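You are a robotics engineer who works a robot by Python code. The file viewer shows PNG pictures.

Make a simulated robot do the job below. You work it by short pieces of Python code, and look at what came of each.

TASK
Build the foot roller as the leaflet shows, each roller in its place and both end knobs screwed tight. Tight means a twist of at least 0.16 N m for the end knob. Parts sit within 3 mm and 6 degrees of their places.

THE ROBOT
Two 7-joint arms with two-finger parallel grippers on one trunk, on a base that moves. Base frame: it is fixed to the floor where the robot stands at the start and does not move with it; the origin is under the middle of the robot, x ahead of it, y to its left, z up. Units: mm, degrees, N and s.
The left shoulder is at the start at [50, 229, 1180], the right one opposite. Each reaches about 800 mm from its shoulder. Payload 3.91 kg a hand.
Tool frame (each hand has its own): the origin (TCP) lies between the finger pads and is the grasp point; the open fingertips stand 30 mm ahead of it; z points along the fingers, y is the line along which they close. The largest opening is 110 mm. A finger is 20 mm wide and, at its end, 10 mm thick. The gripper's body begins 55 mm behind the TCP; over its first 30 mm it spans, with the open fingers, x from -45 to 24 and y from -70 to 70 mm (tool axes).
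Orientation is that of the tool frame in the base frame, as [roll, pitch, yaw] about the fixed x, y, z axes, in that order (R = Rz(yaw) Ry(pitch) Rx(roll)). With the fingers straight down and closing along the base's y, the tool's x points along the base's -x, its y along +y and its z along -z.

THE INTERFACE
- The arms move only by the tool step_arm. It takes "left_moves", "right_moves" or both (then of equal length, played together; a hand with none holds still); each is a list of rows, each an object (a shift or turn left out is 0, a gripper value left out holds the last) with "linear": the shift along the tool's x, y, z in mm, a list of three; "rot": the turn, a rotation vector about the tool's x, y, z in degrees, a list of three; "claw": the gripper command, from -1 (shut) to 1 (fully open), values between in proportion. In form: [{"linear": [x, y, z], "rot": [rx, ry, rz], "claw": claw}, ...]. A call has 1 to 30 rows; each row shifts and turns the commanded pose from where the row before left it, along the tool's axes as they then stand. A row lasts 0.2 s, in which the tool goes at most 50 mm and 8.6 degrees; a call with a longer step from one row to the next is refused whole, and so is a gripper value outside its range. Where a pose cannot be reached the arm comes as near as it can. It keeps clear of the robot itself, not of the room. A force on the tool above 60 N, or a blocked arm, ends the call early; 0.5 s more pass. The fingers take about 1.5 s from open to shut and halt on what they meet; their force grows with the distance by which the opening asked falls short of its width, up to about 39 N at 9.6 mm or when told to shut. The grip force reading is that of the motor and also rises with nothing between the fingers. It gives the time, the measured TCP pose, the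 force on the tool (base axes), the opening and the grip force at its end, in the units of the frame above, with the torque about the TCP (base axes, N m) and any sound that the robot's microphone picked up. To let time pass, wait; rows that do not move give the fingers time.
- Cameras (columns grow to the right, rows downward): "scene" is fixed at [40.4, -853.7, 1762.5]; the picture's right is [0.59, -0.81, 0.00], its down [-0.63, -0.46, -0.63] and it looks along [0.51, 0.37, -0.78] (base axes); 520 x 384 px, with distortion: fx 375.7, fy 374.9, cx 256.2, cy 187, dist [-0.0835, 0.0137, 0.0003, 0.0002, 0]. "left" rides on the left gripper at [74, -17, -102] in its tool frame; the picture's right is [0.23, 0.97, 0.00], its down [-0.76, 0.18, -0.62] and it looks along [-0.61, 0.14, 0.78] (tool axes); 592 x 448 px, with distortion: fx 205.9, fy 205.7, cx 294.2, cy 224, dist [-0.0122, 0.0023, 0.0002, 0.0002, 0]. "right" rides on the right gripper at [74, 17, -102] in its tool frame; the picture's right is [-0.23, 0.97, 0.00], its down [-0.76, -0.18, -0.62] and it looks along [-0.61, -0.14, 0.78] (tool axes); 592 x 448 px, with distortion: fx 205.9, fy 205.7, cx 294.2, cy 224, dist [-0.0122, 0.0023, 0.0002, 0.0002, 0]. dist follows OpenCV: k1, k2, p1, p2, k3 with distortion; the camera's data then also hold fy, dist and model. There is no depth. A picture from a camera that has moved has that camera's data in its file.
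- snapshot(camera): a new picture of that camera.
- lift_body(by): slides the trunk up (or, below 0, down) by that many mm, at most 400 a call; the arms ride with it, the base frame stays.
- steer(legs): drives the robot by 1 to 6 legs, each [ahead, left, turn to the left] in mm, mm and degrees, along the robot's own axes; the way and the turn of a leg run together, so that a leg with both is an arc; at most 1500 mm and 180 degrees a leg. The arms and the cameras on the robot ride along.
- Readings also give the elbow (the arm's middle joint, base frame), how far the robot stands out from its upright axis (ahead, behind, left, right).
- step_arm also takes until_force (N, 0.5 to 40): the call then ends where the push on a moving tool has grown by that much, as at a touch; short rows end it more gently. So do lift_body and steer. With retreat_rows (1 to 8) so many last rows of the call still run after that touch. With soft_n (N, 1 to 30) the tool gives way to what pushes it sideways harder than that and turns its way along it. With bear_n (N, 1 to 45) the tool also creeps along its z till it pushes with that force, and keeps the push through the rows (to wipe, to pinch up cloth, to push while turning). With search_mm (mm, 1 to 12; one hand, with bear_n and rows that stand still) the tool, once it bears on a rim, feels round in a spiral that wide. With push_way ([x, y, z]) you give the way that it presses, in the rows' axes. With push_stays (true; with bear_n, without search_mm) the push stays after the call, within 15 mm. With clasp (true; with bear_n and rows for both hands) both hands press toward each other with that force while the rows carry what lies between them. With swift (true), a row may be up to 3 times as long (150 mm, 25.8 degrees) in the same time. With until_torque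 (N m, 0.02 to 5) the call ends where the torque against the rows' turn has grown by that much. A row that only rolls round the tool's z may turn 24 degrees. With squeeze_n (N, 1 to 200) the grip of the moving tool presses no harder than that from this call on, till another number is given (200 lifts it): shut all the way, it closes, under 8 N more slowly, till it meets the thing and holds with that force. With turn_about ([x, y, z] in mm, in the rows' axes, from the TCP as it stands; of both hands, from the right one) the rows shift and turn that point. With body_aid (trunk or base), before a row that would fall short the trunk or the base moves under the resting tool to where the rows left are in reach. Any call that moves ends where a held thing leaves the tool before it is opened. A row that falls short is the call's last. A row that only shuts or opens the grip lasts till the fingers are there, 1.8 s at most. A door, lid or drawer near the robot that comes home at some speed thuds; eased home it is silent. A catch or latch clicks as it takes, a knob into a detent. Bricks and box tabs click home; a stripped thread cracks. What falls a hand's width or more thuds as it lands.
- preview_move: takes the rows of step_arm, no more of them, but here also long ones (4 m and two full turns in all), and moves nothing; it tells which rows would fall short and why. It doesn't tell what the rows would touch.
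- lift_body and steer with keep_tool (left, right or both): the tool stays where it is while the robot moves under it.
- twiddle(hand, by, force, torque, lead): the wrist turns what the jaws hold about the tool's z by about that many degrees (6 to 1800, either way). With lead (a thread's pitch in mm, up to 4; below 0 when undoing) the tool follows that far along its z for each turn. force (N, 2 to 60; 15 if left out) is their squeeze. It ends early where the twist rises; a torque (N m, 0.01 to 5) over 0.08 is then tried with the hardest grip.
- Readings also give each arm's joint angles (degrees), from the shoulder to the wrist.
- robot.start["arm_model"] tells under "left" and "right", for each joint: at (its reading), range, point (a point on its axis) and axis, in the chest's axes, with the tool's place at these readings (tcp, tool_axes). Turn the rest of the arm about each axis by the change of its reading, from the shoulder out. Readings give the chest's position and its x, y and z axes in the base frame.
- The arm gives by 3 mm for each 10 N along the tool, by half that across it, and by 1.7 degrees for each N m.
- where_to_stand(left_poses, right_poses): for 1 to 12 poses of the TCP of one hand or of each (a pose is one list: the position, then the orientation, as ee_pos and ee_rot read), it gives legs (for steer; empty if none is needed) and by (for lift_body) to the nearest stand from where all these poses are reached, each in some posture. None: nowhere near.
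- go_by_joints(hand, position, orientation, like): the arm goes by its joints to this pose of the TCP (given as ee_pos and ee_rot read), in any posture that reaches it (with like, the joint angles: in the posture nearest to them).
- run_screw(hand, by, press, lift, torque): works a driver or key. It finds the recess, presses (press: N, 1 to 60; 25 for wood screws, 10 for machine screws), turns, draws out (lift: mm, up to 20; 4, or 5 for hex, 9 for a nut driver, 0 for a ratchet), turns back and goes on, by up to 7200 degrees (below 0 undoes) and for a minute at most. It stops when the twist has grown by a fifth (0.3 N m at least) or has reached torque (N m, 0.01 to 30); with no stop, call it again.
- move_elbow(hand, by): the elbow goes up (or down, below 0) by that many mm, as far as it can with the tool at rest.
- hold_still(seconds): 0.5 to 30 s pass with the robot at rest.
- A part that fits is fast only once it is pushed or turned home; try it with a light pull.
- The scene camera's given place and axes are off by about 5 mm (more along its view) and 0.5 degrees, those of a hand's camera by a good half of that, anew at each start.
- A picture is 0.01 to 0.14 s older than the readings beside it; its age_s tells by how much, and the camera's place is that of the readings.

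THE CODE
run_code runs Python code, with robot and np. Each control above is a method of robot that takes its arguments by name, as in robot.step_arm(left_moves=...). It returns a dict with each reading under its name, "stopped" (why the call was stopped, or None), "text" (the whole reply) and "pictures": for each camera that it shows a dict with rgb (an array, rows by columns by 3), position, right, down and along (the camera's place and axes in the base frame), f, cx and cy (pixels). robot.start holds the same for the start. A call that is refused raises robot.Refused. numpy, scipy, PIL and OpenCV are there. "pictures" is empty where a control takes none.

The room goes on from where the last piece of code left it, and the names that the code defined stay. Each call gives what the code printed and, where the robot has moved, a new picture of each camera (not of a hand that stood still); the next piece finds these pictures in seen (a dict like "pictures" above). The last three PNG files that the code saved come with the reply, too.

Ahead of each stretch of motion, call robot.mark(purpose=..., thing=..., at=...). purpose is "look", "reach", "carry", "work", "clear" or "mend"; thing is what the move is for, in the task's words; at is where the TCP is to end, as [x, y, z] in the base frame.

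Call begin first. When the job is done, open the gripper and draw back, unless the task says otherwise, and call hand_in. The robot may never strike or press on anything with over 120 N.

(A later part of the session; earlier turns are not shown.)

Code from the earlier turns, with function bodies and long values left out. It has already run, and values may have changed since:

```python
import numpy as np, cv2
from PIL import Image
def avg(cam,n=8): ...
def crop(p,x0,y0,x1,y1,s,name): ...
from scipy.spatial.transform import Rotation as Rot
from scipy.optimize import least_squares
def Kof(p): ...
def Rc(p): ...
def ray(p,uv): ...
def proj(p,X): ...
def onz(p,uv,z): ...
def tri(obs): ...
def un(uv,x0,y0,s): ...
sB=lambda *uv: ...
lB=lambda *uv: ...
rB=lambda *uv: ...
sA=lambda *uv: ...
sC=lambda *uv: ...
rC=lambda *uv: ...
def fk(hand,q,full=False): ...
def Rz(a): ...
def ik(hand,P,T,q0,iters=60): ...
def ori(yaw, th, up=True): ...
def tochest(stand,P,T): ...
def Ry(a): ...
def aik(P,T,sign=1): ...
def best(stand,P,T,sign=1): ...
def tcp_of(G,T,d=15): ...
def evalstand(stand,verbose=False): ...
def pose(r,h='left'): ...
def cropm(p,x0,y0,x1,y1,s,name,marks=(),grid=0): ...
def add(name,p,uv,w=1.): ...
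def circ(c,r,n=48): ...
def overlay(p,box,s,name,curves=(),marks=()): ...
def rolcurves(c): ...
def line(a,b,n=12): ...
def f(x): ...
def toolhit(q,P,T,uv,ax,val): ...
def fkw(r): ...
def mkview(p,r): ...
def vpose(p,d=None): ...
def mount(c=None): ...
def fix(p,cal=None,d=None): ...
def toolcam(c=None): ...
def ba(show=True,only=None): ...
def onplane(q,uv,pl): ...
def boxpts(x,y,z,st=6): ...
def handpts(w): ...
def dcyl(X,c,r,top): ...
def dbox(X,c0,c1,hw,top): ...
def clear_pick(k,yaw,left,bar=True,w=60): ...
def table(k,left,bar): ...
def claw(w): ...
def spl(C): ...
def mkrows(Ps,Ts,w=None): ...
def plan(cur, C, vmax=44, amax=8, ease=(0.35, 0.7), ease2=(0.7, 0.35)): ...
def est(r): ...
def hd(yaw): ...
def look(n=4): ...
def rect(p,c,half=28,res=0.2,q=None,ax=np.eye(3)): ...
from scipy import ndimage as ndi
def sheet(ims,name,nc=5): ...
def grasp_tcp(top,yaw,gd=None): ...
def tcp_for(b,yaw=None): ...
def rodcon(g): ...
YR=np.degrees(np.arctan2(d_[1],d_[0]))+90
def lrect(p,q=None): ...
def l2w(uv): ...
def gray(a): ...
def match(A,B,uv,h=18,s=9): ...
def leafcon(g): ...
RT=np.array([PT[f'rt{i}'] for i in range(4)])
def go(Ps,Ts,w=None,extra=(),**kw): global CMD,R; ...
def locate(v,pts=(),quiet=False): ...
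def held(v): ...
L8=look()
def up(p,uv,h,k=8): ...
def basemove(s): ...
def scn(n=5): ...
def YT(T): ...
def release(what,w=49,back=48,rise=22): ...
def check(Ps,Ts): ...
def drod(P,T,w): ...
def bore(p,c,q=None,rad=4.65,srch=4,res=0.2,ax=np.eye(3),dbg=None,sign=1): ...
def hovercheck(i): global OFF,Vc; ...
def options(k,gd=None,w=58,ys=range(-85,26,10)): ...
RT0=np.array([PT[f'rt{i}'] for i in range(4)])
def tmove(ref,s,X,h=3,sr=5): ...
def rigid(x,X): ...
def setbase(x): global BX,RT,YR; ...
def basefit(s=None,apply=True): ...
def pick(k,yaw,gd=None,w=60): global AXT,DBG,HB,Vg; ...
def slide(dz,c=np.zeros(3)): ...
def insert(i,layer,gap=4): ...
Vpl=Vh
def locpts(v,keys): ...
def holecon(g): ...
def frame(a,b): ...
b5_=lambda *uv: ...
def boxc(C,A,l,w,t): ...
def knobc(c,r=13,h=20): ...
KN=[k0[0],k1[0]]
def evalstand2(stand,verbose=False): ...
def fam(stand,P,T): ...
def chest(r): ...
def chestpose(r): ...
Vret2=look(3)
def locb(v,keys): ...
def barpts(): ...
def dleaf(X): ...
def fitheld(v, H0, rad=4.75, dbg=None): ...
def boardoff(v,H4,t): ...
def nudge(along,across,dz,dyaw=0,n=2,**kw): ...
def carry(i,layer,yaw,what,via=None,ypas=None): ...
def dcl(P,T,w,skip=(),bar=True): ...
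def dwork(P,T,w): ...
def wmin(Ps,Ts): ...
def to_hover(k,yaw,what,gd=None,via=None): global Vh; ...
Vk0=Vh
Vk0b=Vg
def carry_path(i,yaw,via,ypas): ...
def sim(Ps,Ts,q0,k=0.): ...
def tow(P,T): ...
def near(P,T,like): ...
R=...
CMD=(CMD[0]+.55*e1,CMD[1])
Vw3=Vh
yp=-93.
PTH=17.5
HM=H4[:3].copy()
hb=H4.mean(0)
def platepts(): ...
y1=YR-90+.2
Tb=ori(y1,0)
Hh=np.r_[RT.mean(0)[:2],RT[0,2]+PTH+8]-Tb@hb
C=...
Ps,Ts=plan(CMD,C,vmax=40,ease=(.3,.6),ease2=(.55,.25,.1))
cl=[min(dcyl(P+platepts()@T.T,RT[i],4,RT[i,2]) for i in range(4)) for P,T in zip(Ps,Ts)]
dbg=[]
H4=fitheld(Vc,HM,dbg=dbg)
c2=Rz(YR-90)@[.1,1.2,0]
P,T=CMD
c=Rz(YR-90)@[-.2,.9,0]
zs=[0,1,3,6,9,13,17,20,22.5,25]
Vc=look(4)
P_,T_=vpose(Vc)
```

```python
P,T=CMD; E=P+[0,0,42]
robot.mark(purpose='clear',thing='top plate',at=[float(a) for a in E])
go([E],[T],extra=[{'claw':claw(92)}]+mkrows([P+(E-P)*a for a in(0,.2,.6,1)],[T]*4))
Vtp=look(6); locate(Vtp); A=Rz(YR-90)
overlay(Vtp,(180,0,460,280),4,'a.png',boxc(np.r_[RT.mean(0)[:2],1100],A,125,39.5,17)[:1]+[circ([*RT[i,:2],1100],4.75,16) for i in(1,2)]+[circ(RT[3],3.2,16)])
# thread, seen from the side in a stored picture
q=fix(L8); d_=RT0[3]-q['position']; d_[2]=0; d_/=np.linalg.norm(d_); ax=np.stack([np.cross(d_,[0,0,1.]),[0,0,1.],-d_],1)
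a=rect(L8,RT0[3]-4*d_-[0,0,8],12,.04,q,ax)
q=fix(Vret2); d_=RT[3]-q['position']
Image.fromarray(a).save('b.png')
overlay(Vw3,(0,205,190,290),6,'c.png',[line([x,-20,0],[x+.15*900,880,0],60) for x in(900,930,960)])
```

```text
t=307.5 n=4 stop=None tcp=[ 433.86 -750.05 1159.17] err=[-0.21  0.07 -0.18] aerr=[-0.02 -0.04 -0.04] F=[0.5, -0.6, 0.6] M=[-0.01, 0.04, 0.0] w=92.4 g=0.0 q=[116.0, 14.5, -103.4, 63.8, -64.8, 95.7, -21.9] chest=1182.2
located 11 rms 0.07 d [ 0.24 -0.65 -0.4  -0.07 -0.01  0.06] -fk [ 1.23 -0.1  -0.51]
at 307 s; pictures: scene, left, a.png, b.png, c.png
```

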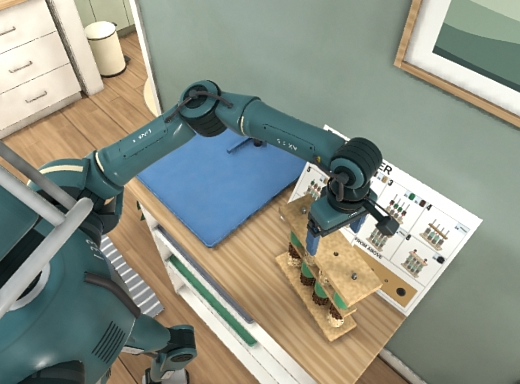

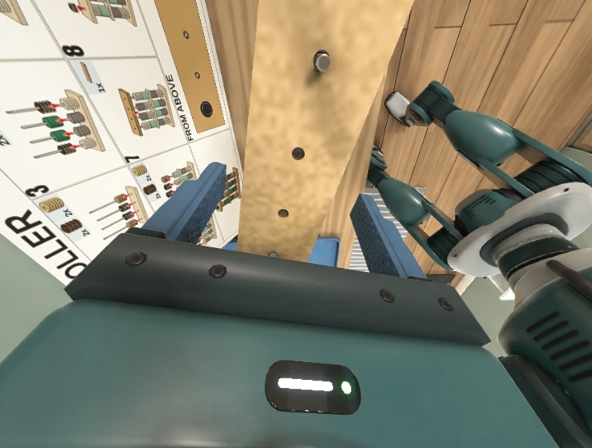

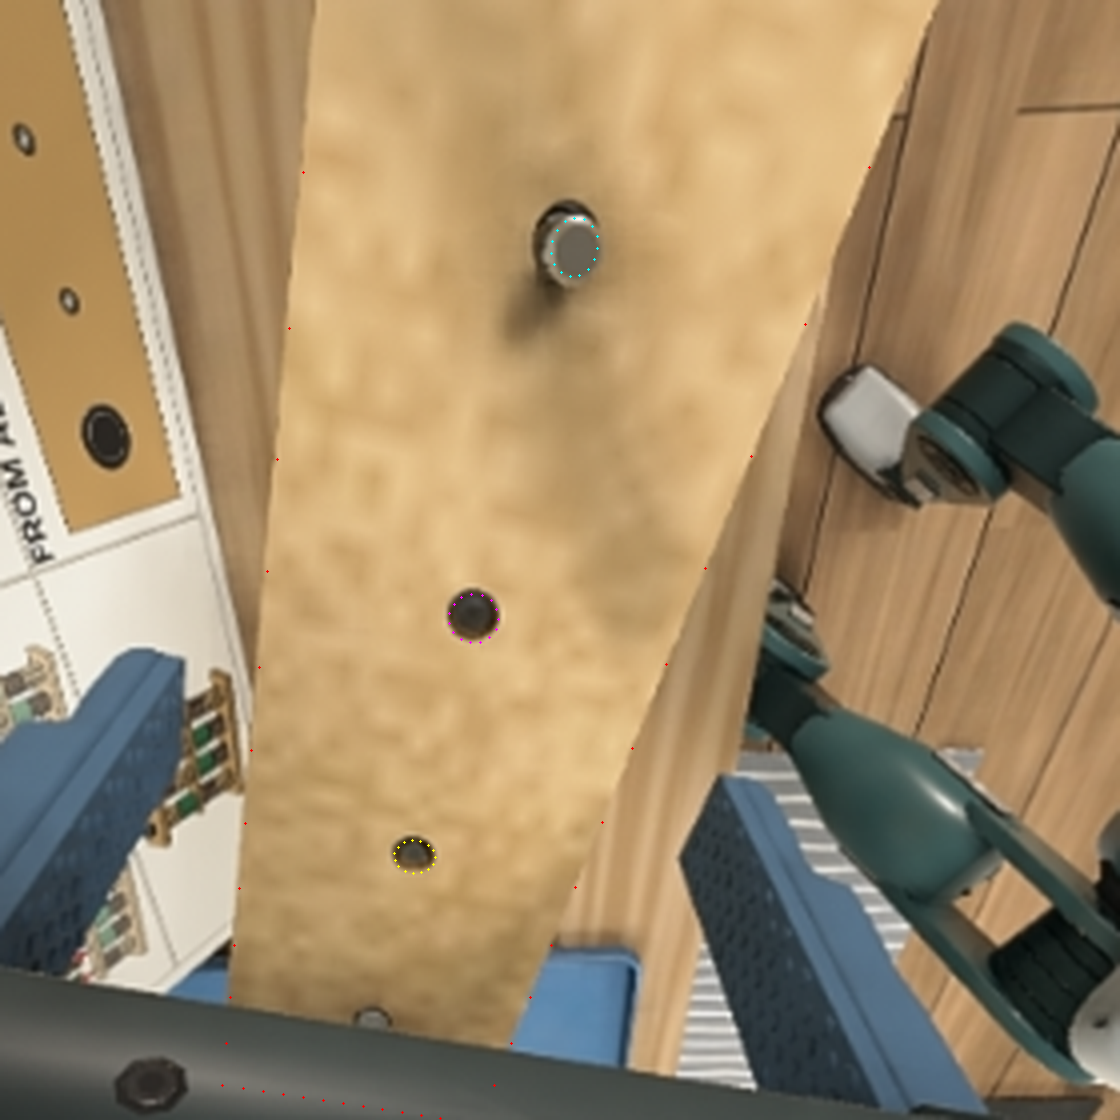

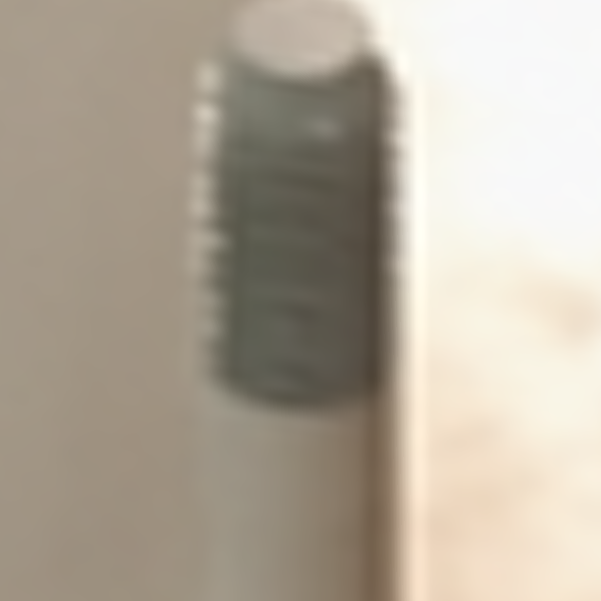

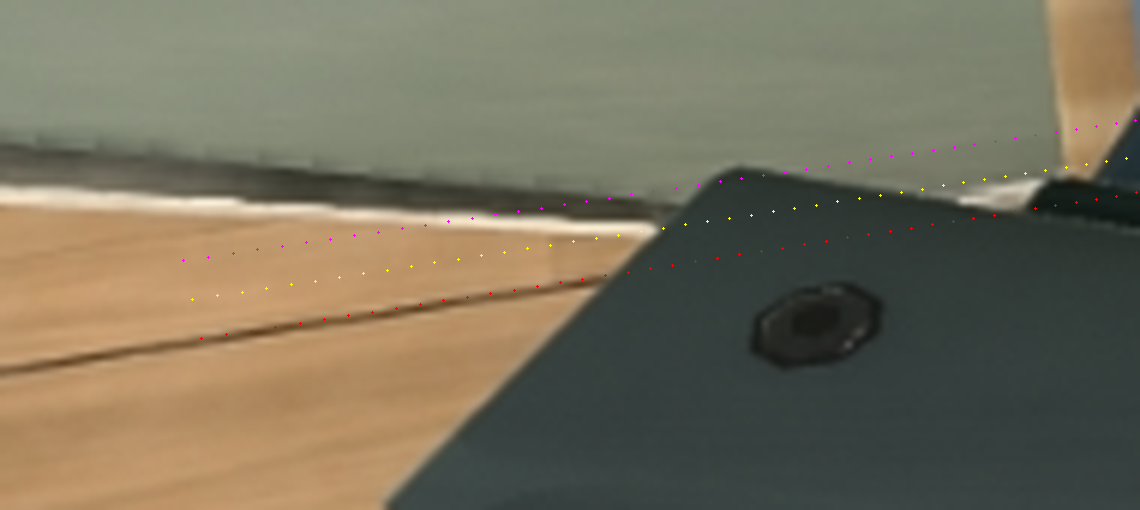

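```python
ims=[]
for v in(Vk0,Vk0b):
    locb(v,['p0','p1','p2','p3']); ims.append(cv2.resize(overlay(v,(proj(fix(v),KN[0])[0]-30,proj(fix(v),KN[0])[1]-30,proj(fix(v),KN[0])[0]+30,proj(fix(v),KN[0])[1]+30),8,None,[],[KN[0]]),(480,480))); print(int(proj(fix(v),KN[0])[0]-30),int(proj(fix(v),KN[0])[1]-30))
sheet(ims,'a.png')
yk=-25.; GK=np.r_[KN[0][:2],899.]; HK=GK+[0,0,48]
P,T=CMD; y0=YR-90
C=[[*P,y0,0],[*(P+45*hd(YR+90)+[0,0,22]),y0+8,0],[510,-560,1180,-85,0],[560,-330,1080,-55,0],[540,-110,1010,-32,0],[*(HK+[0,0,25]),yk,0],[*HK,yk,0]]
Ps,Ts=plan(CMD,C,ease=(.5,)); ws=np.interp(np.arange(1,len(Ps)),[0,5,len(Ps)-4],[92,92,46]); print(len(Ps),[round(drod(P,T,w)) for P,T,w in zip(Ps[1:],Ts[1:],ws)][:8],round(wmin(Ps,Ts)))
back=[GK,GK+[0,0,80],np.array([560,-250,1100.]),np.array([530,-480,1190.]),np.array([475,-660,1175.]),np.array([475,-660,1135.])]; Tback=[ori(y,0) for y in(yk,yk,10,45,65,65)]
print(robot.preview_move(left_moves=mkrows(Ps+back,Ts+Tback))['text']); o=sim(Ps+back,Ts+Tback,R['left_joint angles']); print(o[-7:].round(0))
```

```text
located 4 rms 0.06 d [-0.24  0.17 -0.04  0.    0.   -0.02]
240 112
located 2 rms 0.05 d [-0.41 -0.21 -0.05  0.    0.   -0.01]
240 93
21 [57, 53, 51, 56, 75, 104, 136, 167] 366
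every row is in reach
[[ 125.  134. -103.  100. -112.  106.  -15. -113.  464. -121.]
 [ 127.  136. -111.   98. -115.   99.  -16. -115.  456. -133.]
 [ 124.  132.  -99.  100. -110.  110.  -14. -109.  471. -112.]
 [ 131.  103. -102.  109.  -89.  115.   62.   13.  535.  -38.]
 [ 130.   62. -106.   98.  -69.  107.  127.  178.  493.  101.]
 [ 122.   31. -107.   80.  -63.   96.  156.  285.  374.  143.]
 [ 119.   33. -108.   84.  -66.   91.  157.  289.  381.  128.]]
at 307 s; pictures: scene, a.png
```

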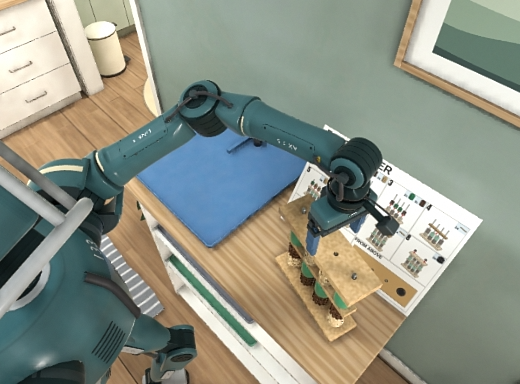

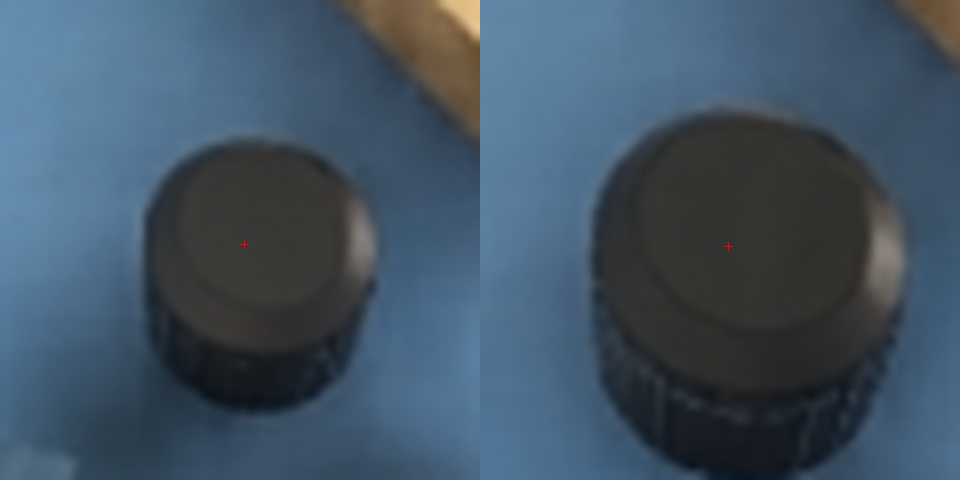

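```python
k0=tri([(fix(v),un(uv,x0,y0,s)) for v,x0,y0,s,uv in((Vpl,118,179,7,(171,213)),(Vk0,240,112,8,(262,226)),(Vk0b,240,93,8,(273,221)))]); print(k0); KN[0]=k0[0]
GK=np.r_[KN[0][:2],899.]; HK=GK+[0,0,48]
C[-2][:3]=HK+[0,0,25]; C[-1][:3]=HK
Ps,Ts=plan(CMD,C,ease=(.5,),ease2=(.6,.25)); ws=np.interp(np.arange(1,len(Ps)),[0,5,len(Ps)-4],[92,92,46]); check(Ps+[GK],Ts+[Ts[-1]])
robot.mark(purpose='reach',thing='first end knob',at=[float(a) for a in GK])
go(Ps,Ts,ws); Vh=look(6)
def kcurves(c,ax=np.array([0,0,1.])): return [circ(c,10,36),circ(c-3*ax,13.5,36),circ(c-21*ax,13.5,36)]
uv=proj(fix(Vh),KN[0]); print(uv); overlay(Vh,(uv[0]-35,uv[1]-35,uv[0]+35,uv[1]+35),10,'a.png',kcurves(KN[0]))
uv=proj(fix(Vk0b),KN[0]); overlay(Vk0b,(uv[0]-35,uv[1]-30,uv[0]+35,uv[1]+40),10,'b.png',kcurves(KN[0]))
s8=scn(8); basefit(s8,apply=False); overlay(s8,(265,185,395,350),6,'c.png',[],list(RT))
```

```text
(array([530.5 , -51.56, 884.8 ]), [array([-0.1, -0.2]), array([0.1, 0.2]), array([ 0. , -0.1])])
t=311.9 n=20 stop=None tcp=[527.64 -51.93 942.01] err=[-2.86 -0.37 -4.99] aerr=[-0.58  0.12 -0.13] F=[0.0, 0.6, -0.3] M=[0.01, 0.03, -0.01] w=45.7 g=0.1 q=[99.0, 131.3, -100.8, 100.5, -96.0, 87.1, -10.2] chest=1182.6
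[291.52 171.32]
moves (-1.5,4.0|0.78) (3.3,3.7|0.70) (-1.3,3.8|0.83) (-2.3,3.3|0.93) (-1.9,4.6|0.94) (-2.3,4.4|0.91)
base [-2.15  4.22  0.  ]
at 312 s; pictures: scene, left, a.png, b.png, c.png
```

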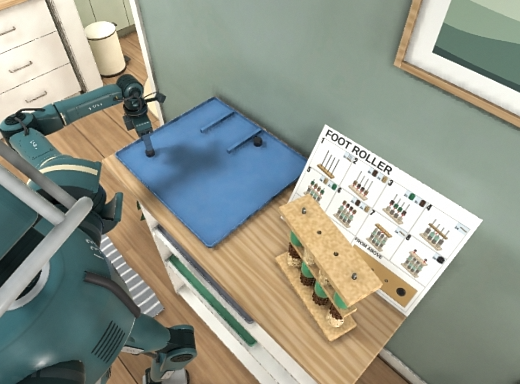

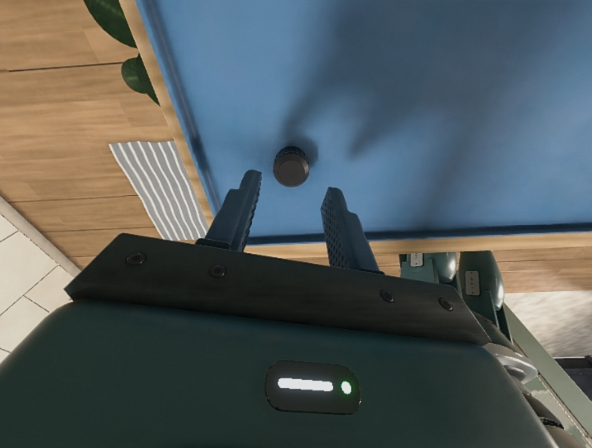

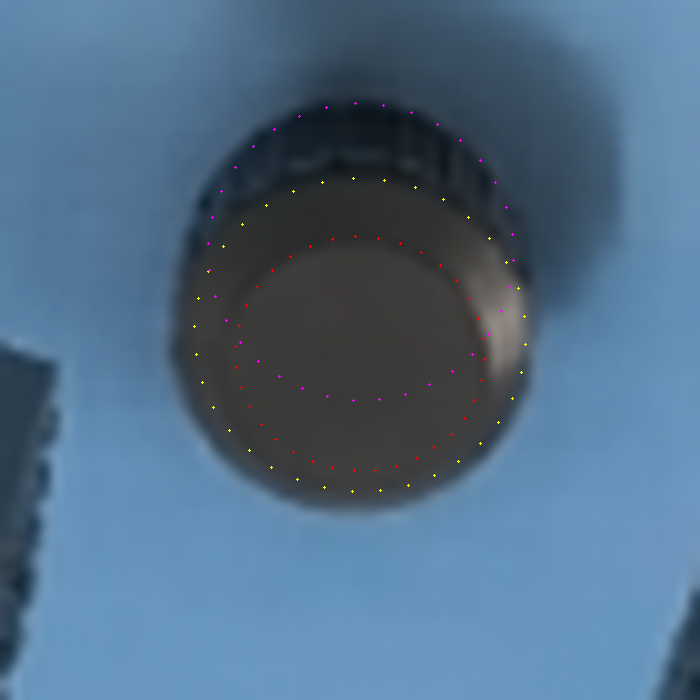

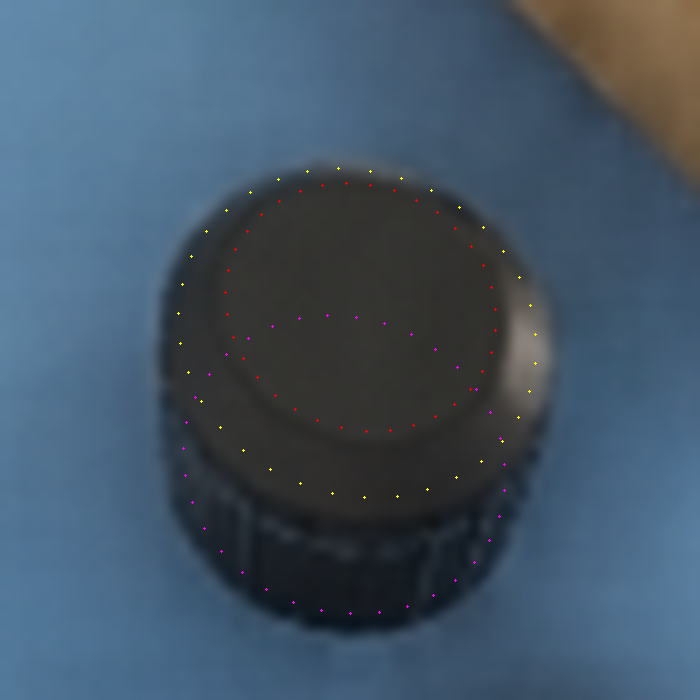

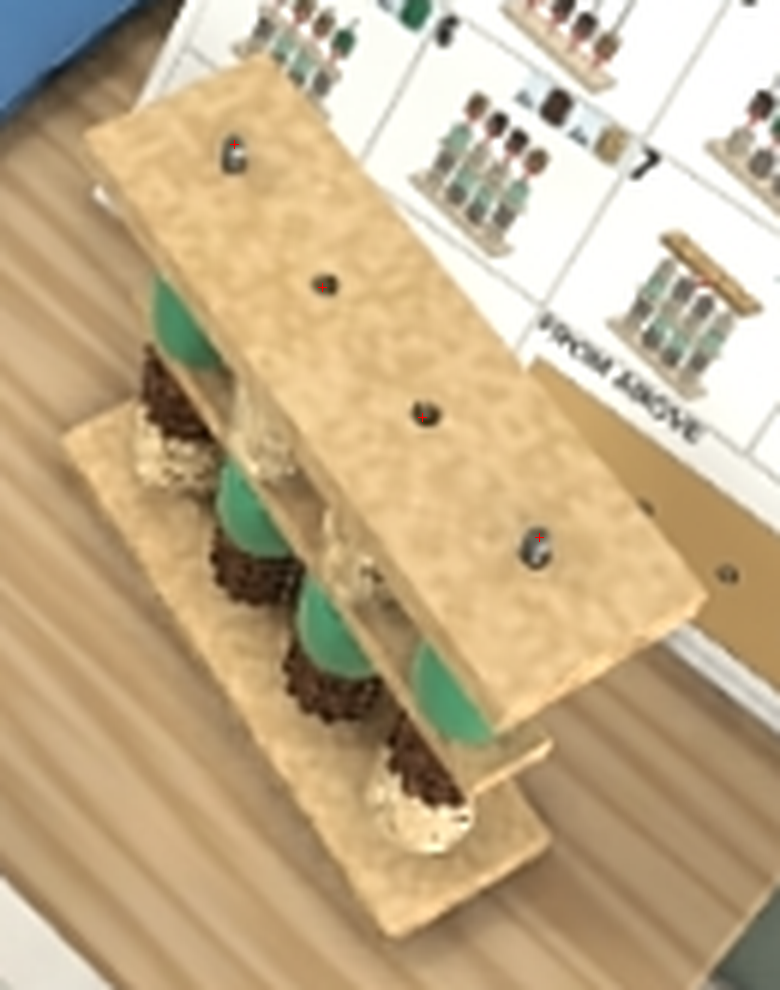

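```python
def rim(p,c,q,ax,rad=15.,span=95,dbg=None,free=True,sr=3.):
    res=.15; half=rad+sr+3; im=rect(p,c,half,res,q,ax); g=ndi.gaussian_filter(im.astype(float).mean(2),1.5); m=(g.shape[0]-1)/2
    d=(np.array(c)-q['position'])@ax; a0=np.arctan2(-d[1],d[0]); a=a0+np.radians(np.linspace(-span,span,41)); x=np.array([m,m,rad/res])
    for w_ in(sr,1.2,.9):
        t=x[2]+np.arange(-w_,w_+.01,.05)/res; pr=ndi.map_coordinates(g,[x[1]+np.sin(a)[:,None]*t,x[0]+np.cos(a)[:,None]*t],order=1); dd=np.gradient(pr,axis=1)
        w=np.maximum(dd-.6*dd.max(1,keepdims=True),0)+1e-9; te=(w*t).sum(1)/w.sum(1); E=np.stack([x[0]+np.cos(a)*te,x[1]+np.sin(a)*te],1)
        s=least_squares(lambda z:np.r_[np.hypot(E[:,0]-z[0],E[:,1]-z[1])-z[2],[(z[2]-rad/res)*(.02 if free else 1)]*20],x,loss='cauchy',f_scale=.15/res); x=s.x
    X=np.array(c,float)+(x[0]-m)*res*ax[:,0]-(x[1]-m)*res*ax[:,1]
    if dbg is not None:
        o=np.clip(cv2.resize(im,None,fx=2,fy=2,interpolation=cv2.INTER_CUBIC)*1.5,0,255).astype(np.uint8)
        for e in np.linspace(0,6.283,60): cv2.circle(o,(int(round((x[0]+x[2]*np.cos(e))*2+.5)),int(round((x[1]+x[2]*np.sin(e))*2+.5))),1,(255,0,0),-1)
        dbg.append(cv2.resize(o,(500,500)))
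    return X,x[2]*res,np.median(np.abs(s.fun[:41]))*res
dbg=[]
for v in(Vk0,Vk0b,Vh): print(rim(v,KN[0]-[0,0,3.8],fix(v),np.eye(3),dbg=dbg))
Xk=rim(Vh,KN[0]-[0,0,3.8],fix(Vh),np.eye(3))[0]; Pa,Ta=vpose(Vh); e1=Pa-CMD[0]; print(Xk,e1)
tgt=np.r_[((Xk+KN[0])/2)[:2],899.5]-.6*e1; Tk=Rot.from_rotvec(np.radians([.25,0,0])).as_matrix()@ori(yk,0)
Ps,Ts=plan(CMD,[[*CMD[0],yk,0],[*(tgt+[0,0,25]),yk,0],[*tgt,yk,0]],vmax=18,ease=(.6,),ease2=(.55,.2))
go(Ps,Ts[:1]+[Tk]*(len(Ts)-1),44); Vg=look(6); Pa,Ta=vpose(Vg)
Xg,rr,e=rim(Vg,KN[0]-[0,0,3.8],fix(Vg),np.eye(3),dbg=dbg); print('knob rim in tool',Ta.T@(Xg-Pa),rr,e,'tilt',np.degrees(Ta[:2,2])); sheet(dbg,'a.png',4)
```

```text
(array([530.01, -51.25, 881.  ]), np.float64(15.125121278492411), np.float64(0.08787512825455791))
(array([529.55, -50.87, 881.  ]), np.float64(15.32789257825764), np.float64(0.1535209017557065))
(array([529.73, -50.73, 881.  ]), np.float64(14.860630974145373), np.float64(0.04724737280618996))
[529.73 -50.73 881.  ] [-2.63  0.19 -4.88]
t=313.4 n=5 stop=None tcp=[529.6  -51.17 899.11] err=[-2.1   0.09 -3.32] aerr=[-0.35 -0.05  0.19] F=[-0.5, -0.7, 0.1] M=[0.01, 0.01, 0.01] w=43.6 g=0.1 q=[100.4, 130.2, -108.5, 98.4, -98.2, 80.6, -9.9] chest=1180.6
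knob rim in tool [-0.19  0.17 18.09] 14.894430144072857 0.08156498125127953 tilt [ 0.05 -0.1 ]
at 313 s; pictures: scene, left, a.png
```

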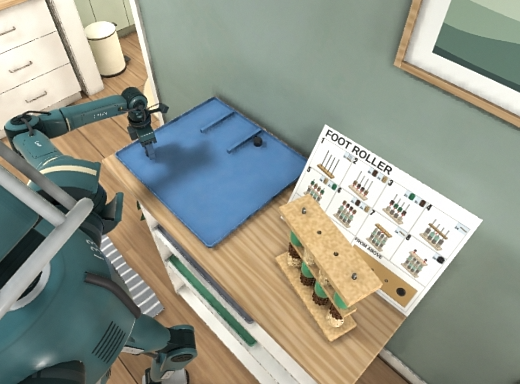

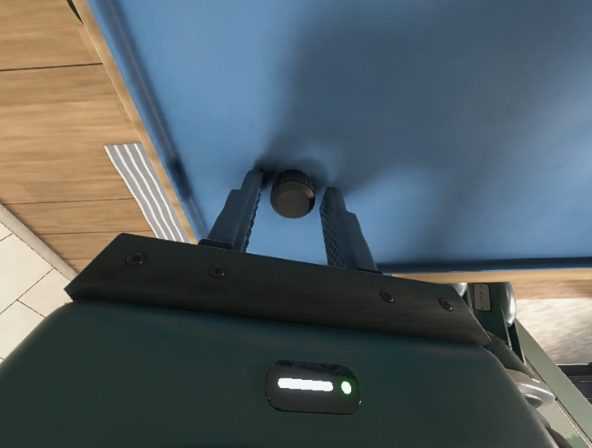

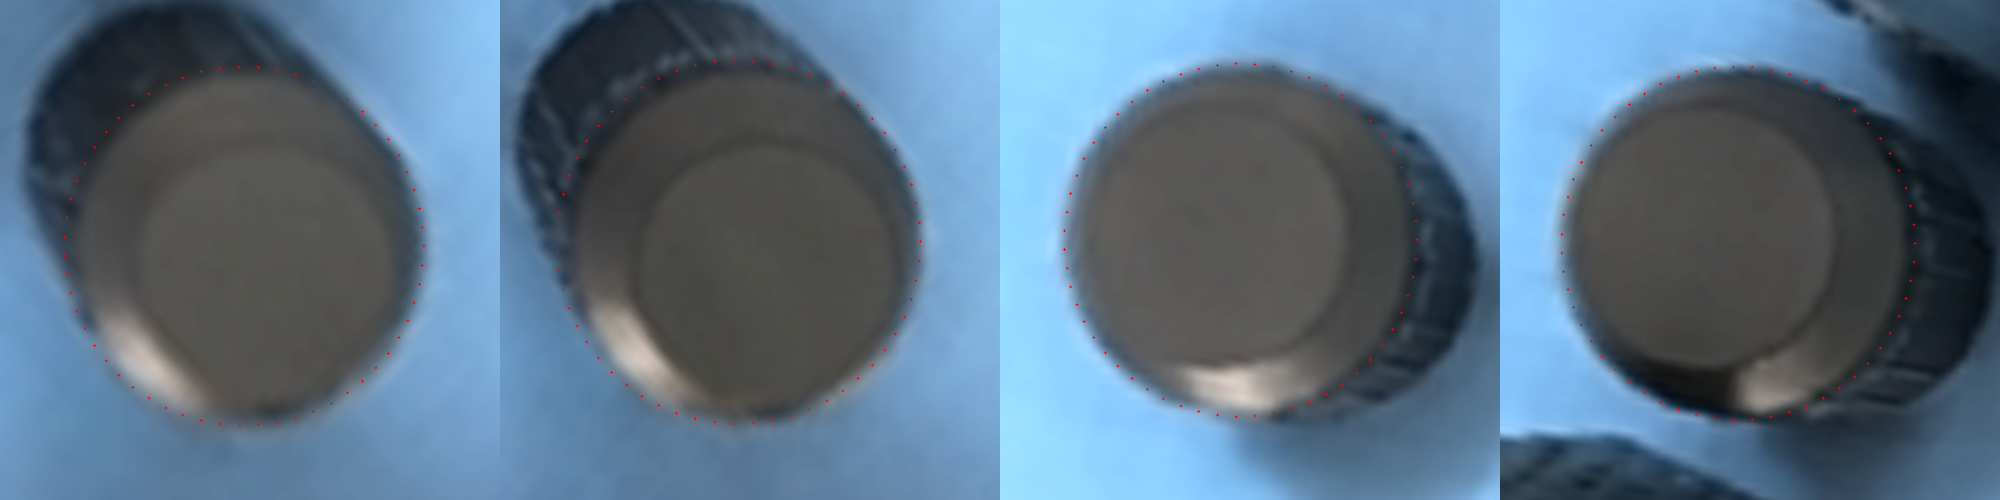

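```python
P,T=CMD; go([P],[T],extra=[{'claw':-1}]); assert 26<R['left_width']<32
KLEFT=[1]; TAX=np.diag([1,-1,-1.]); dbg=[]
Vg=look(4); HK_,rr,e=rim(Vg,[0,0,18.1],toolcam(),TAX,span=55,free=False,rad=14.9,dbg=dbg); print('in hand',HK_,rr,e)
KB=35.1; ys=62.; Hh=np.r_[RT[0,:2],RT[0,2]+KB+36]
C=[[*P,yk,0],[*(P+[0,0,70]),yk,0],[565,-200,1060,0,0],[550,-420,1170,32,0],[*(Hh+[18,60,22]),56,0],[*(Hh+[0,3,14]),ys,0],[*Hh,ys,0]]
Ps,Ts=plan(CMD,C,ease2=(.6,.25,.1)); print(len(Ps),min(dleaf(P+np.vstack([handpts(30),boxpts((55,100),(-35,5),(-130,-88))])@T.T) for P,T in zip(Ps,Ts)))
check(Ps+[Hh-[0,0,50]],Ts+[Ts[-1]])
robot.mark(purpose='carry',thing='first end knob onto rod 1',at=[float(a) for a in Hh-[0,0,37]])
go(Ps,Ts); print([l for l in R['text'].split('\n') if 'allow' in l])
Vc=look(6); locate(Vc); Pa,Ta=vpose(Vc); X,rr,e=rim(Vc,HK_,toolcam(),TAX,span=55,free=False,rad=14.9,dbg=dbg); print('in hand',X,'tip in tool',Ta.T@(RT[0]-Pa),'act-cmd',Pa-CMD[0],'tilt',np.degrees(Ta[:2,2]))
sheet(dbg,'a.png'); overlay(Vc,(250,120,340,230),9,'b.png',[circ(RT[0],3.2,20),circ([*RT[0,:2],1100],4.75,20),circ([*RT[1,:2],1100],4.75,20)])
```

```text
t=314.1 n=1 stop=None tcp=[529.6  -51.2  899.21] err=[-2.1   0.05 -3.22] aerr=[-0.35 -0.05  0.19] F=[-0.1, 0.2, -0.4] M=[0.0, 0.0, 0.03] w=28.5 g=38.8 q=[100.4, 130.2, -108.5, 98.4, -98.2, 80.6, -9.9] chest=1180.7
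   >> left_mean force: [-0.04, -0.05, 0.06]
in hand [-0.09  0.03 18.1 ] 14.906284339119672 0.09834189219590285
21 175.70787919797175
t=318.4 n=20 stop=None tcp=[ 473.41 -659.6  1181.68] err=[-1.83  0.03 -2.11] aerr=[-0.19 -0.07  0.01] F=[0.2, -0.7, -0.6] M=[-0.01, 0.03, -0.01] w=28.5 g=38.6 q=[120.2, 31.7, -101.8, 79.1, -65.8, 99.1, 153.7] chest=1180.8
["left joints allow a turn about the tool's z of: [330.0, -20.0]"]
located 27 rms 0.09 d [ 1.14  0.3  -0.87 -0.02 -0.12  0.14] -fk [ 1.65  1.07 -0.68]
in hand [-0.22  0.08 18.1 ] tip in tool [-0.31  0.65 68.26] act-cmd [-0.65  0.83 -2.85] tilt [ 0.19 -0.21]
at 318 s; pictures: scene, left, a.png, b.png
```

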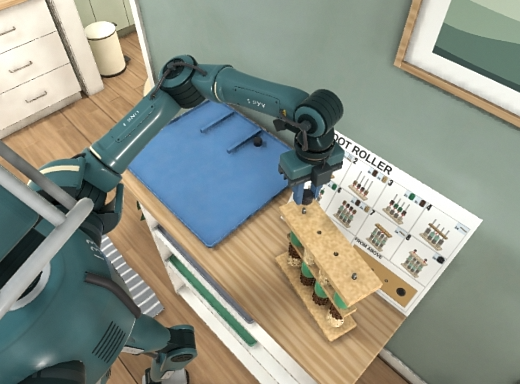

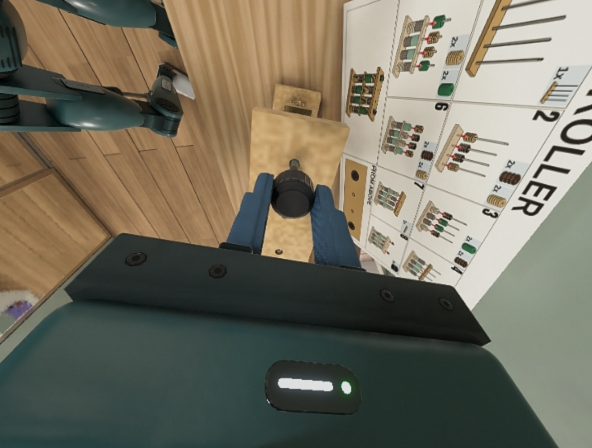

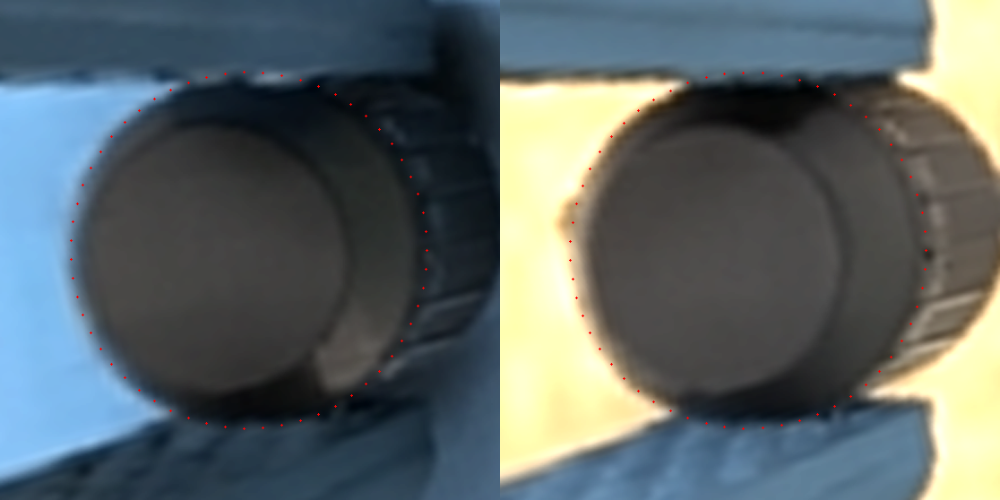

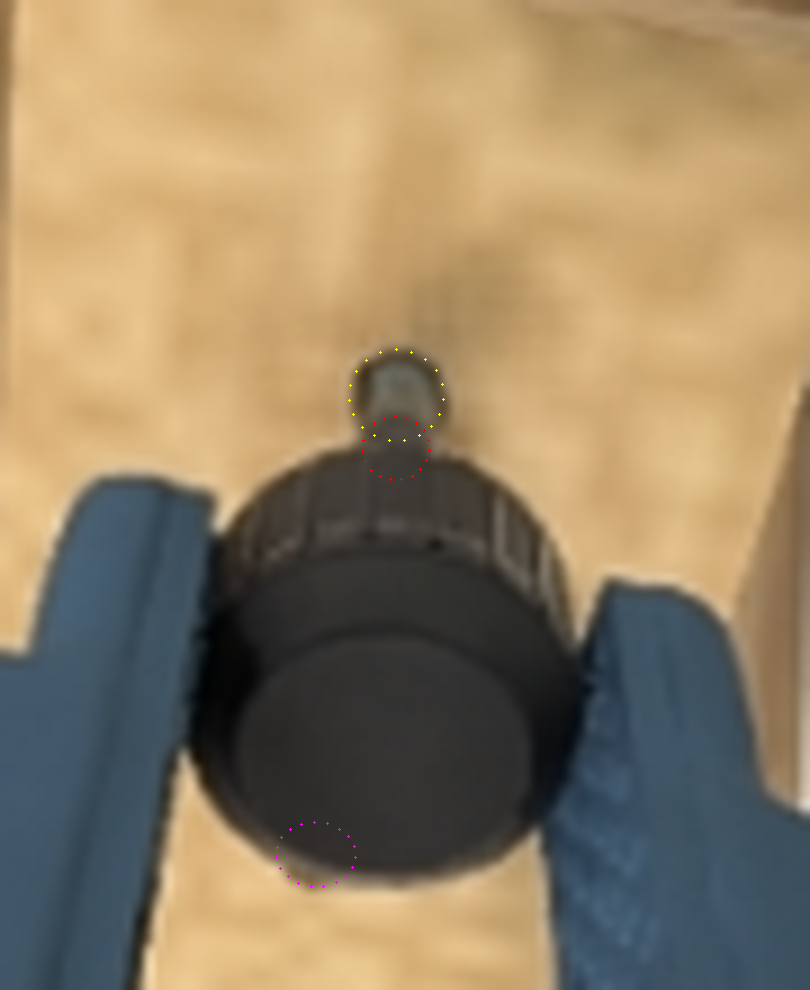

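```python
KBT=np.array([-.1,.05,KB])
def koff(v,i):
    P,T=vpose(v); o=P+T@KBT-RT[i]; print('knob bottom - tip',o,'act-cmd',P-CMD[0],'tilt',np.degrees(T[:2,2])); return o
o=koff(Vc,0); P,T=CMD; c=np.r_[-o[:2]+.2*Ta[:2,1],0]; dz=o[2]-3.5
go([P]+[P+c*min(1,2*a)-[0,0,dz*a] for a in(.2,.55,.85,1)],[T]*5)
Vc=look(6); locate(Vc); o=koff(Vc,0)
overlay(Vc,(250,140,340,280),7,'b.png',[circ([*RT[2,:2],1100],4.75,20),circ([*RT[1,:2],1100],4.75,20)])
```

```text
knob bottom - tip [-0.54  0.59 33.15] act-cmd [-0.65  0.83 -2.85] tilt [ 0.19 -0.21]
t=319.6 n=4 stop=None tcp=[ 476.38 -660.11 1153.12] err=[ 0.43  0.2  -1.02] aerr=[-0.2  -0.04 -0.  ] F=[0.2, 0.5, -0.6] M=[0.02, -0.01, 0.0] w=28.5 g=38.9 q=[117.7, 33.0, -102.7, 81.7, -67.6, 96.0, 154.4] chest=1180.8
located 22 rms 0.1 d [ 0.75  0.64 -0.75  0.   -0.12  0.07] -fk [ 1.26  0.79 -0.25]
knob bottom - tip [2.23 0.18 4.71] act-cmd [ 1.41  1.09 -1.64] tilt [ 0.16 -0.19]
at 320 s; pictures: scene, left, b.png
```

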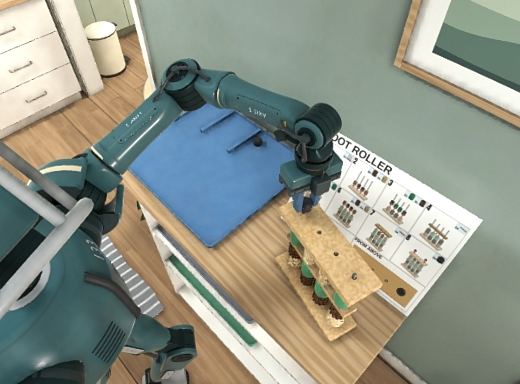

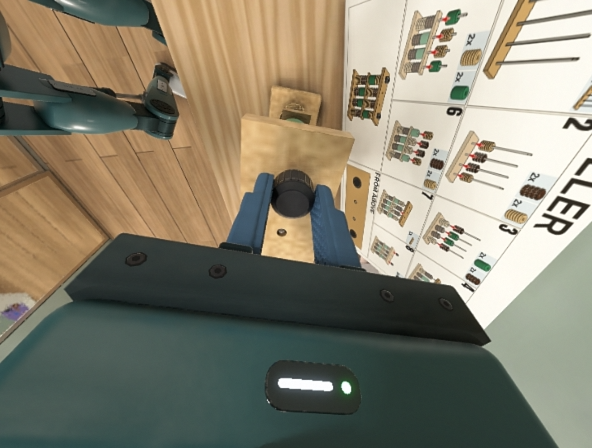

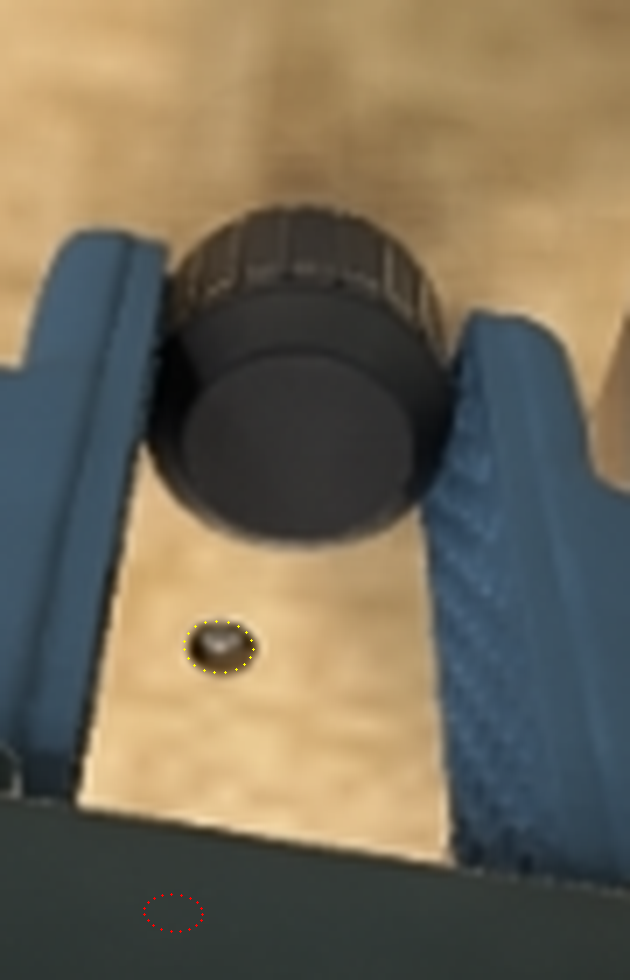

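```python
P,T=CMD; c=np.array([-2.0,-.25,0])
go([P,P+c-[0,0,1.2],P+c-[0,0,2.8]],[T]*3)
Vc=look(6); locate(Vc); o=koff(Vc,0)
```

```text
t=320.4 n=2 stop=None tcp=[ 473.93 -660.69 1150.32] err=[-0.03 -0.12 -1.02] aerr=[-0.21 -0.03  0.03] F=[-0.4, -0.6, -1.0] M=[-0.02, 0.03, 0.0] w=28.5 g=38.9 q=[117.5, 32.9, -102.7, 82.2, -67.7, 95.7, 154.9] chest=1180.8
located 23 rms 0.1 d [ 0.95  0.38 -0.37 -0.02 -0.15  0.08] -fk [ 1.5   0.86 -0.22]
knob bottom - tip [-0.13 -0.72  2.1 ] act-cmd [ 1.05  0.47 -1.45] tilt [ 0.18 -0.23]
at 320 s; pictures: scene
```

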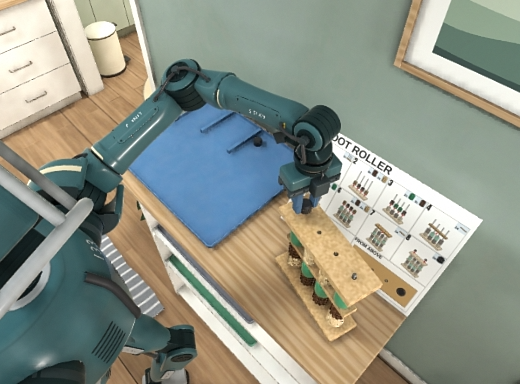

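```python
P,T=CMD; c=np.array([.2,.5,0]); Pn=P.copy()
go([P]+[P+c-[0,0,z] for z in(1,2,3,4,5,6,7,8,9)],[T]*10,until_force=4)
Vc=look(6); locate(Vc); o=koff(Vc,0); X,rr,e=rim(Vc,HK_,toolcam(),TAX,span=55,free=False,rad=14.9); print('in hand',X)
```

```text
t=322.7 n=9 stop=stopped in row 9 (left hand): the force on the tool changed by as much as was asked; the commanded pose now lies on the row's line, as far along as the tool got tcp=[ 474.33 -658.7  1142.78] err=[0.17 1.37 0.44] aerr=[ 0.01 -0.15  0.14] F=[2.3, 1.9, 1.2] M=[0.01, 0.02, -0.01] w=28.5 g=38.9 q=[117.0, 33.4, -103.1, 83.2, -68.2, 95.0, 155.3] chest=1180.8
   >> stopped in row 9 (left hand): the force on the tool changed by as much as was asked; the commanded pose now lies on the row's line, as far along as the tool got
located 22 rms 0.11 d [ 0.97  0.17 -0.59 -0.02 -0.09  0.05] -fk [ 1.08  0.44 -0.15]
knob bottom - tip [ 0.22  1.09 -5.56] act-cmd [ 0.99  0.27 -0.54] tilt [ 0.24 -0.01]
in hand [ 0.33  0.15 18.1 ]
at 323 s; pictures: scene, left
```

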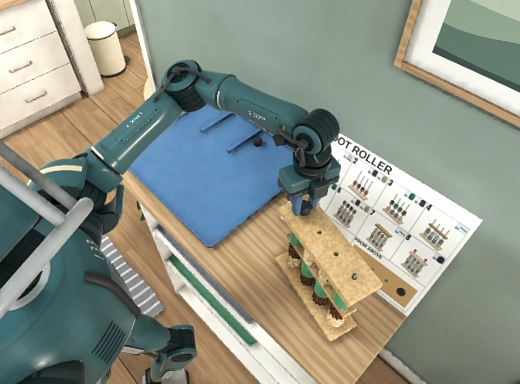

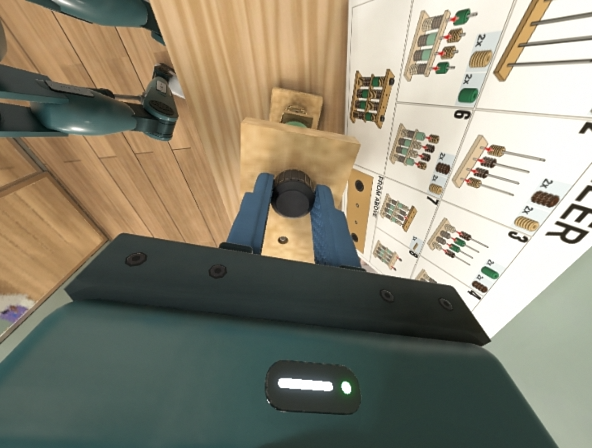

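```python
robot.mark(purpose='work',thing='screw on first end knob',at=[float(a) for a in np.r_[RT[0,:2],1135.5]])
P,T=CMD; c=np.array([.7,.9,0])
go([P,P+c],[T,T],extra=[{},{},{}])
Vc=look(4); locate(Vc); o=koff(Vc,0); X,rr,e=rim(Vc,HK_,toolcam(),TAX,span=55,free=False,rad=14.9); print('in hand',X)
```

```text
t=324.0 n=4 stop=None tcp=[ 474.18 -658.87 1142.8 ] err=[-0.85 -1.07  0.03] aerr=[-0.04  0.02 -0.05] F=[0.5, -0.2, 0.4] M=[0.0, 0.0, 0.03] w=28.5 g=38.9 q=[117.0, 33.4, -103.1, 83.2, -68.2, 95.0, 155.2] chest=1180.8
   >> left_mean force: [0.6, 0.47, 0.34]
located 22 rms 0.11 d [ 1.13  0.36 -0.69 -0.01 -0.09  0.07] -fk [ 1.35  0.74 -0.24]
knob bottom - tip [ 0.26  1.12 -5.6 ] act-cmd [ 0.33 -0.58 -0.59] tilt [ 0.23 -0.04]
in hand [ 0.33  0.1  18.1 ]
at 324 s; pictures: scene
```

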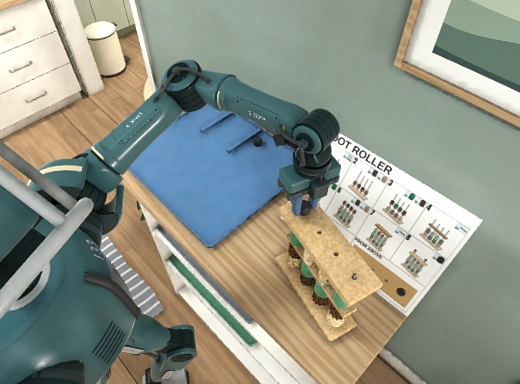

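```python
z0=vpose(Vc)[0][2]; zf0=fkw(R)[0][2]
R=robot.step_arm(left_moves=[{'rot':[0,0,a]} for a in [10,18]+[22]*11+[12]],bear_n=4,until_torque=.12)
print('\n'.join(l for l in R['text'].split('\n') if not l.startswith(('right_','chest ax','stands','trunk','robot x'))))
CMD=est(R); Vc=look(4); locate(Vc); o=koff(Vc,0); X,rr,e=rim(Vc,HK_,toolcam(),TAX,span=55,free=False,rad=14.9); print('in hand',X,'dz',vpose(Vc)[0][2]-z0,fkw(R)[0][2]-zf0)
```

```text
time: 327.5
left_ee_pos: [475.6, -659.1, 1142.3]
left_ee_rot: [179.8, -0.1, 140.1]
left_ft_force: [-1.0, 3.0, 4.6]
left_ft_torque: [0.07, 0.05, 0.02]
left_width: 28.5
left_grip_force: 39.3
left_joint angles: [101.3, 33.6, -79.5, 83.1, -82.3, 107.8, -123.3]
left_elbow: [489.0, -374.2, 1237.2]
left joints allow a turn about the tool's z of: [40.0, -300.0]
chest position: [-6.8, -424.7, 1180.8]
located 5 rms 0.07 d [ 0.23  0.13  0.09 -0.01 -0.01  0.01] -fk [1.14 0.37 0.57]
knob bottom - tip [-0.28  0.89 -6.31] act-cmd [0.46 0.34 0.08] tilt [0.06 0.17]
in hand [ 0.44  0.49 18.1 ] dz -0.707561463302909 -1.51637466781267
at 327 s; pictures: scene, left
```

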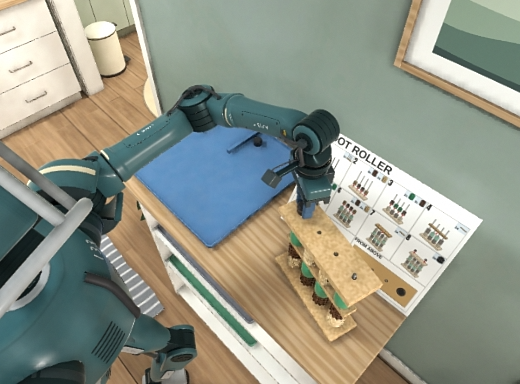

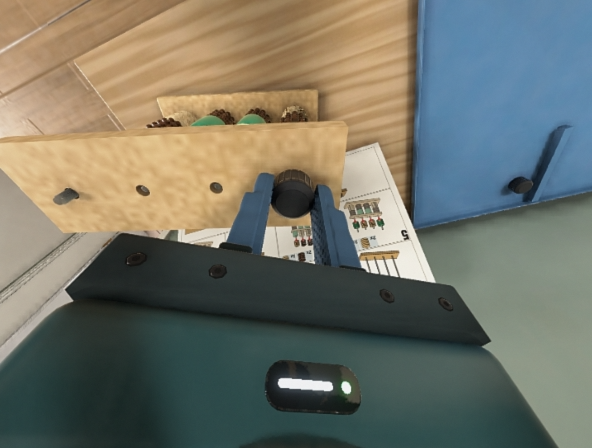

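```python
def show(R): print('\n'.join(l for l in R['text'].split('\n') if not l.startswith(('right_','chest ax','stands','trunk','robot x'))))
R=robot.twiddle(hand='left',by=1800,force=15,torque=.24,lead=1.25); show(R)
CMD=est(R); Vc=look(6); locate(Vc); Pa,Ta=vpose(Vc); print(Pa,Pa-RT[0])
def kmodel(c): return [circ(c,10.5,36),circ(c-[0,0,3.8],14.9,36),circ(c-[0,0,21],14.9,36)]
overlay(Vc,(250,150,340,240),9,'a.png',kmodel(np.r_[RT[0,:2]+[.2,1],1121]))
s9=scn(6); overlay(s9,(265,165,395,350),6,'b.png')
```

```text
time: 385.7
left_ee_pos: [474.1, -657.9, 1138.5]
left_ee_rot: [179.8, -0.2, 119.5]
left_ft_force: [-0.5, -0.5, 0.1]
left_mean force: [-0.05, 0.13, 0.28]
left_ft_torque: [-0.02, 0.01, -0.01]
left_width: 45.2
left_grip_force: 0.0
left_joint angles: [94.3, 32.2, -69.1, 83.6, -88.9, 113.7, -143.4]
left_elbow: [487.6, -383.6, 1210.9]
chest position: [-6.3, -425.1, 1180.8]
fingers rolled: 920.0
strokes: 6
located 8 rms 0.08 d [ 1.   -0.18 -0.3   0.01  0.   -0.02] -fk [ 1.56  0.41 -0.21]
[ 475.16 -658.49 1137.87] [-0.08  1.14 25.18]
at 386 s; pictures: scene, left, a.png, b.png
```

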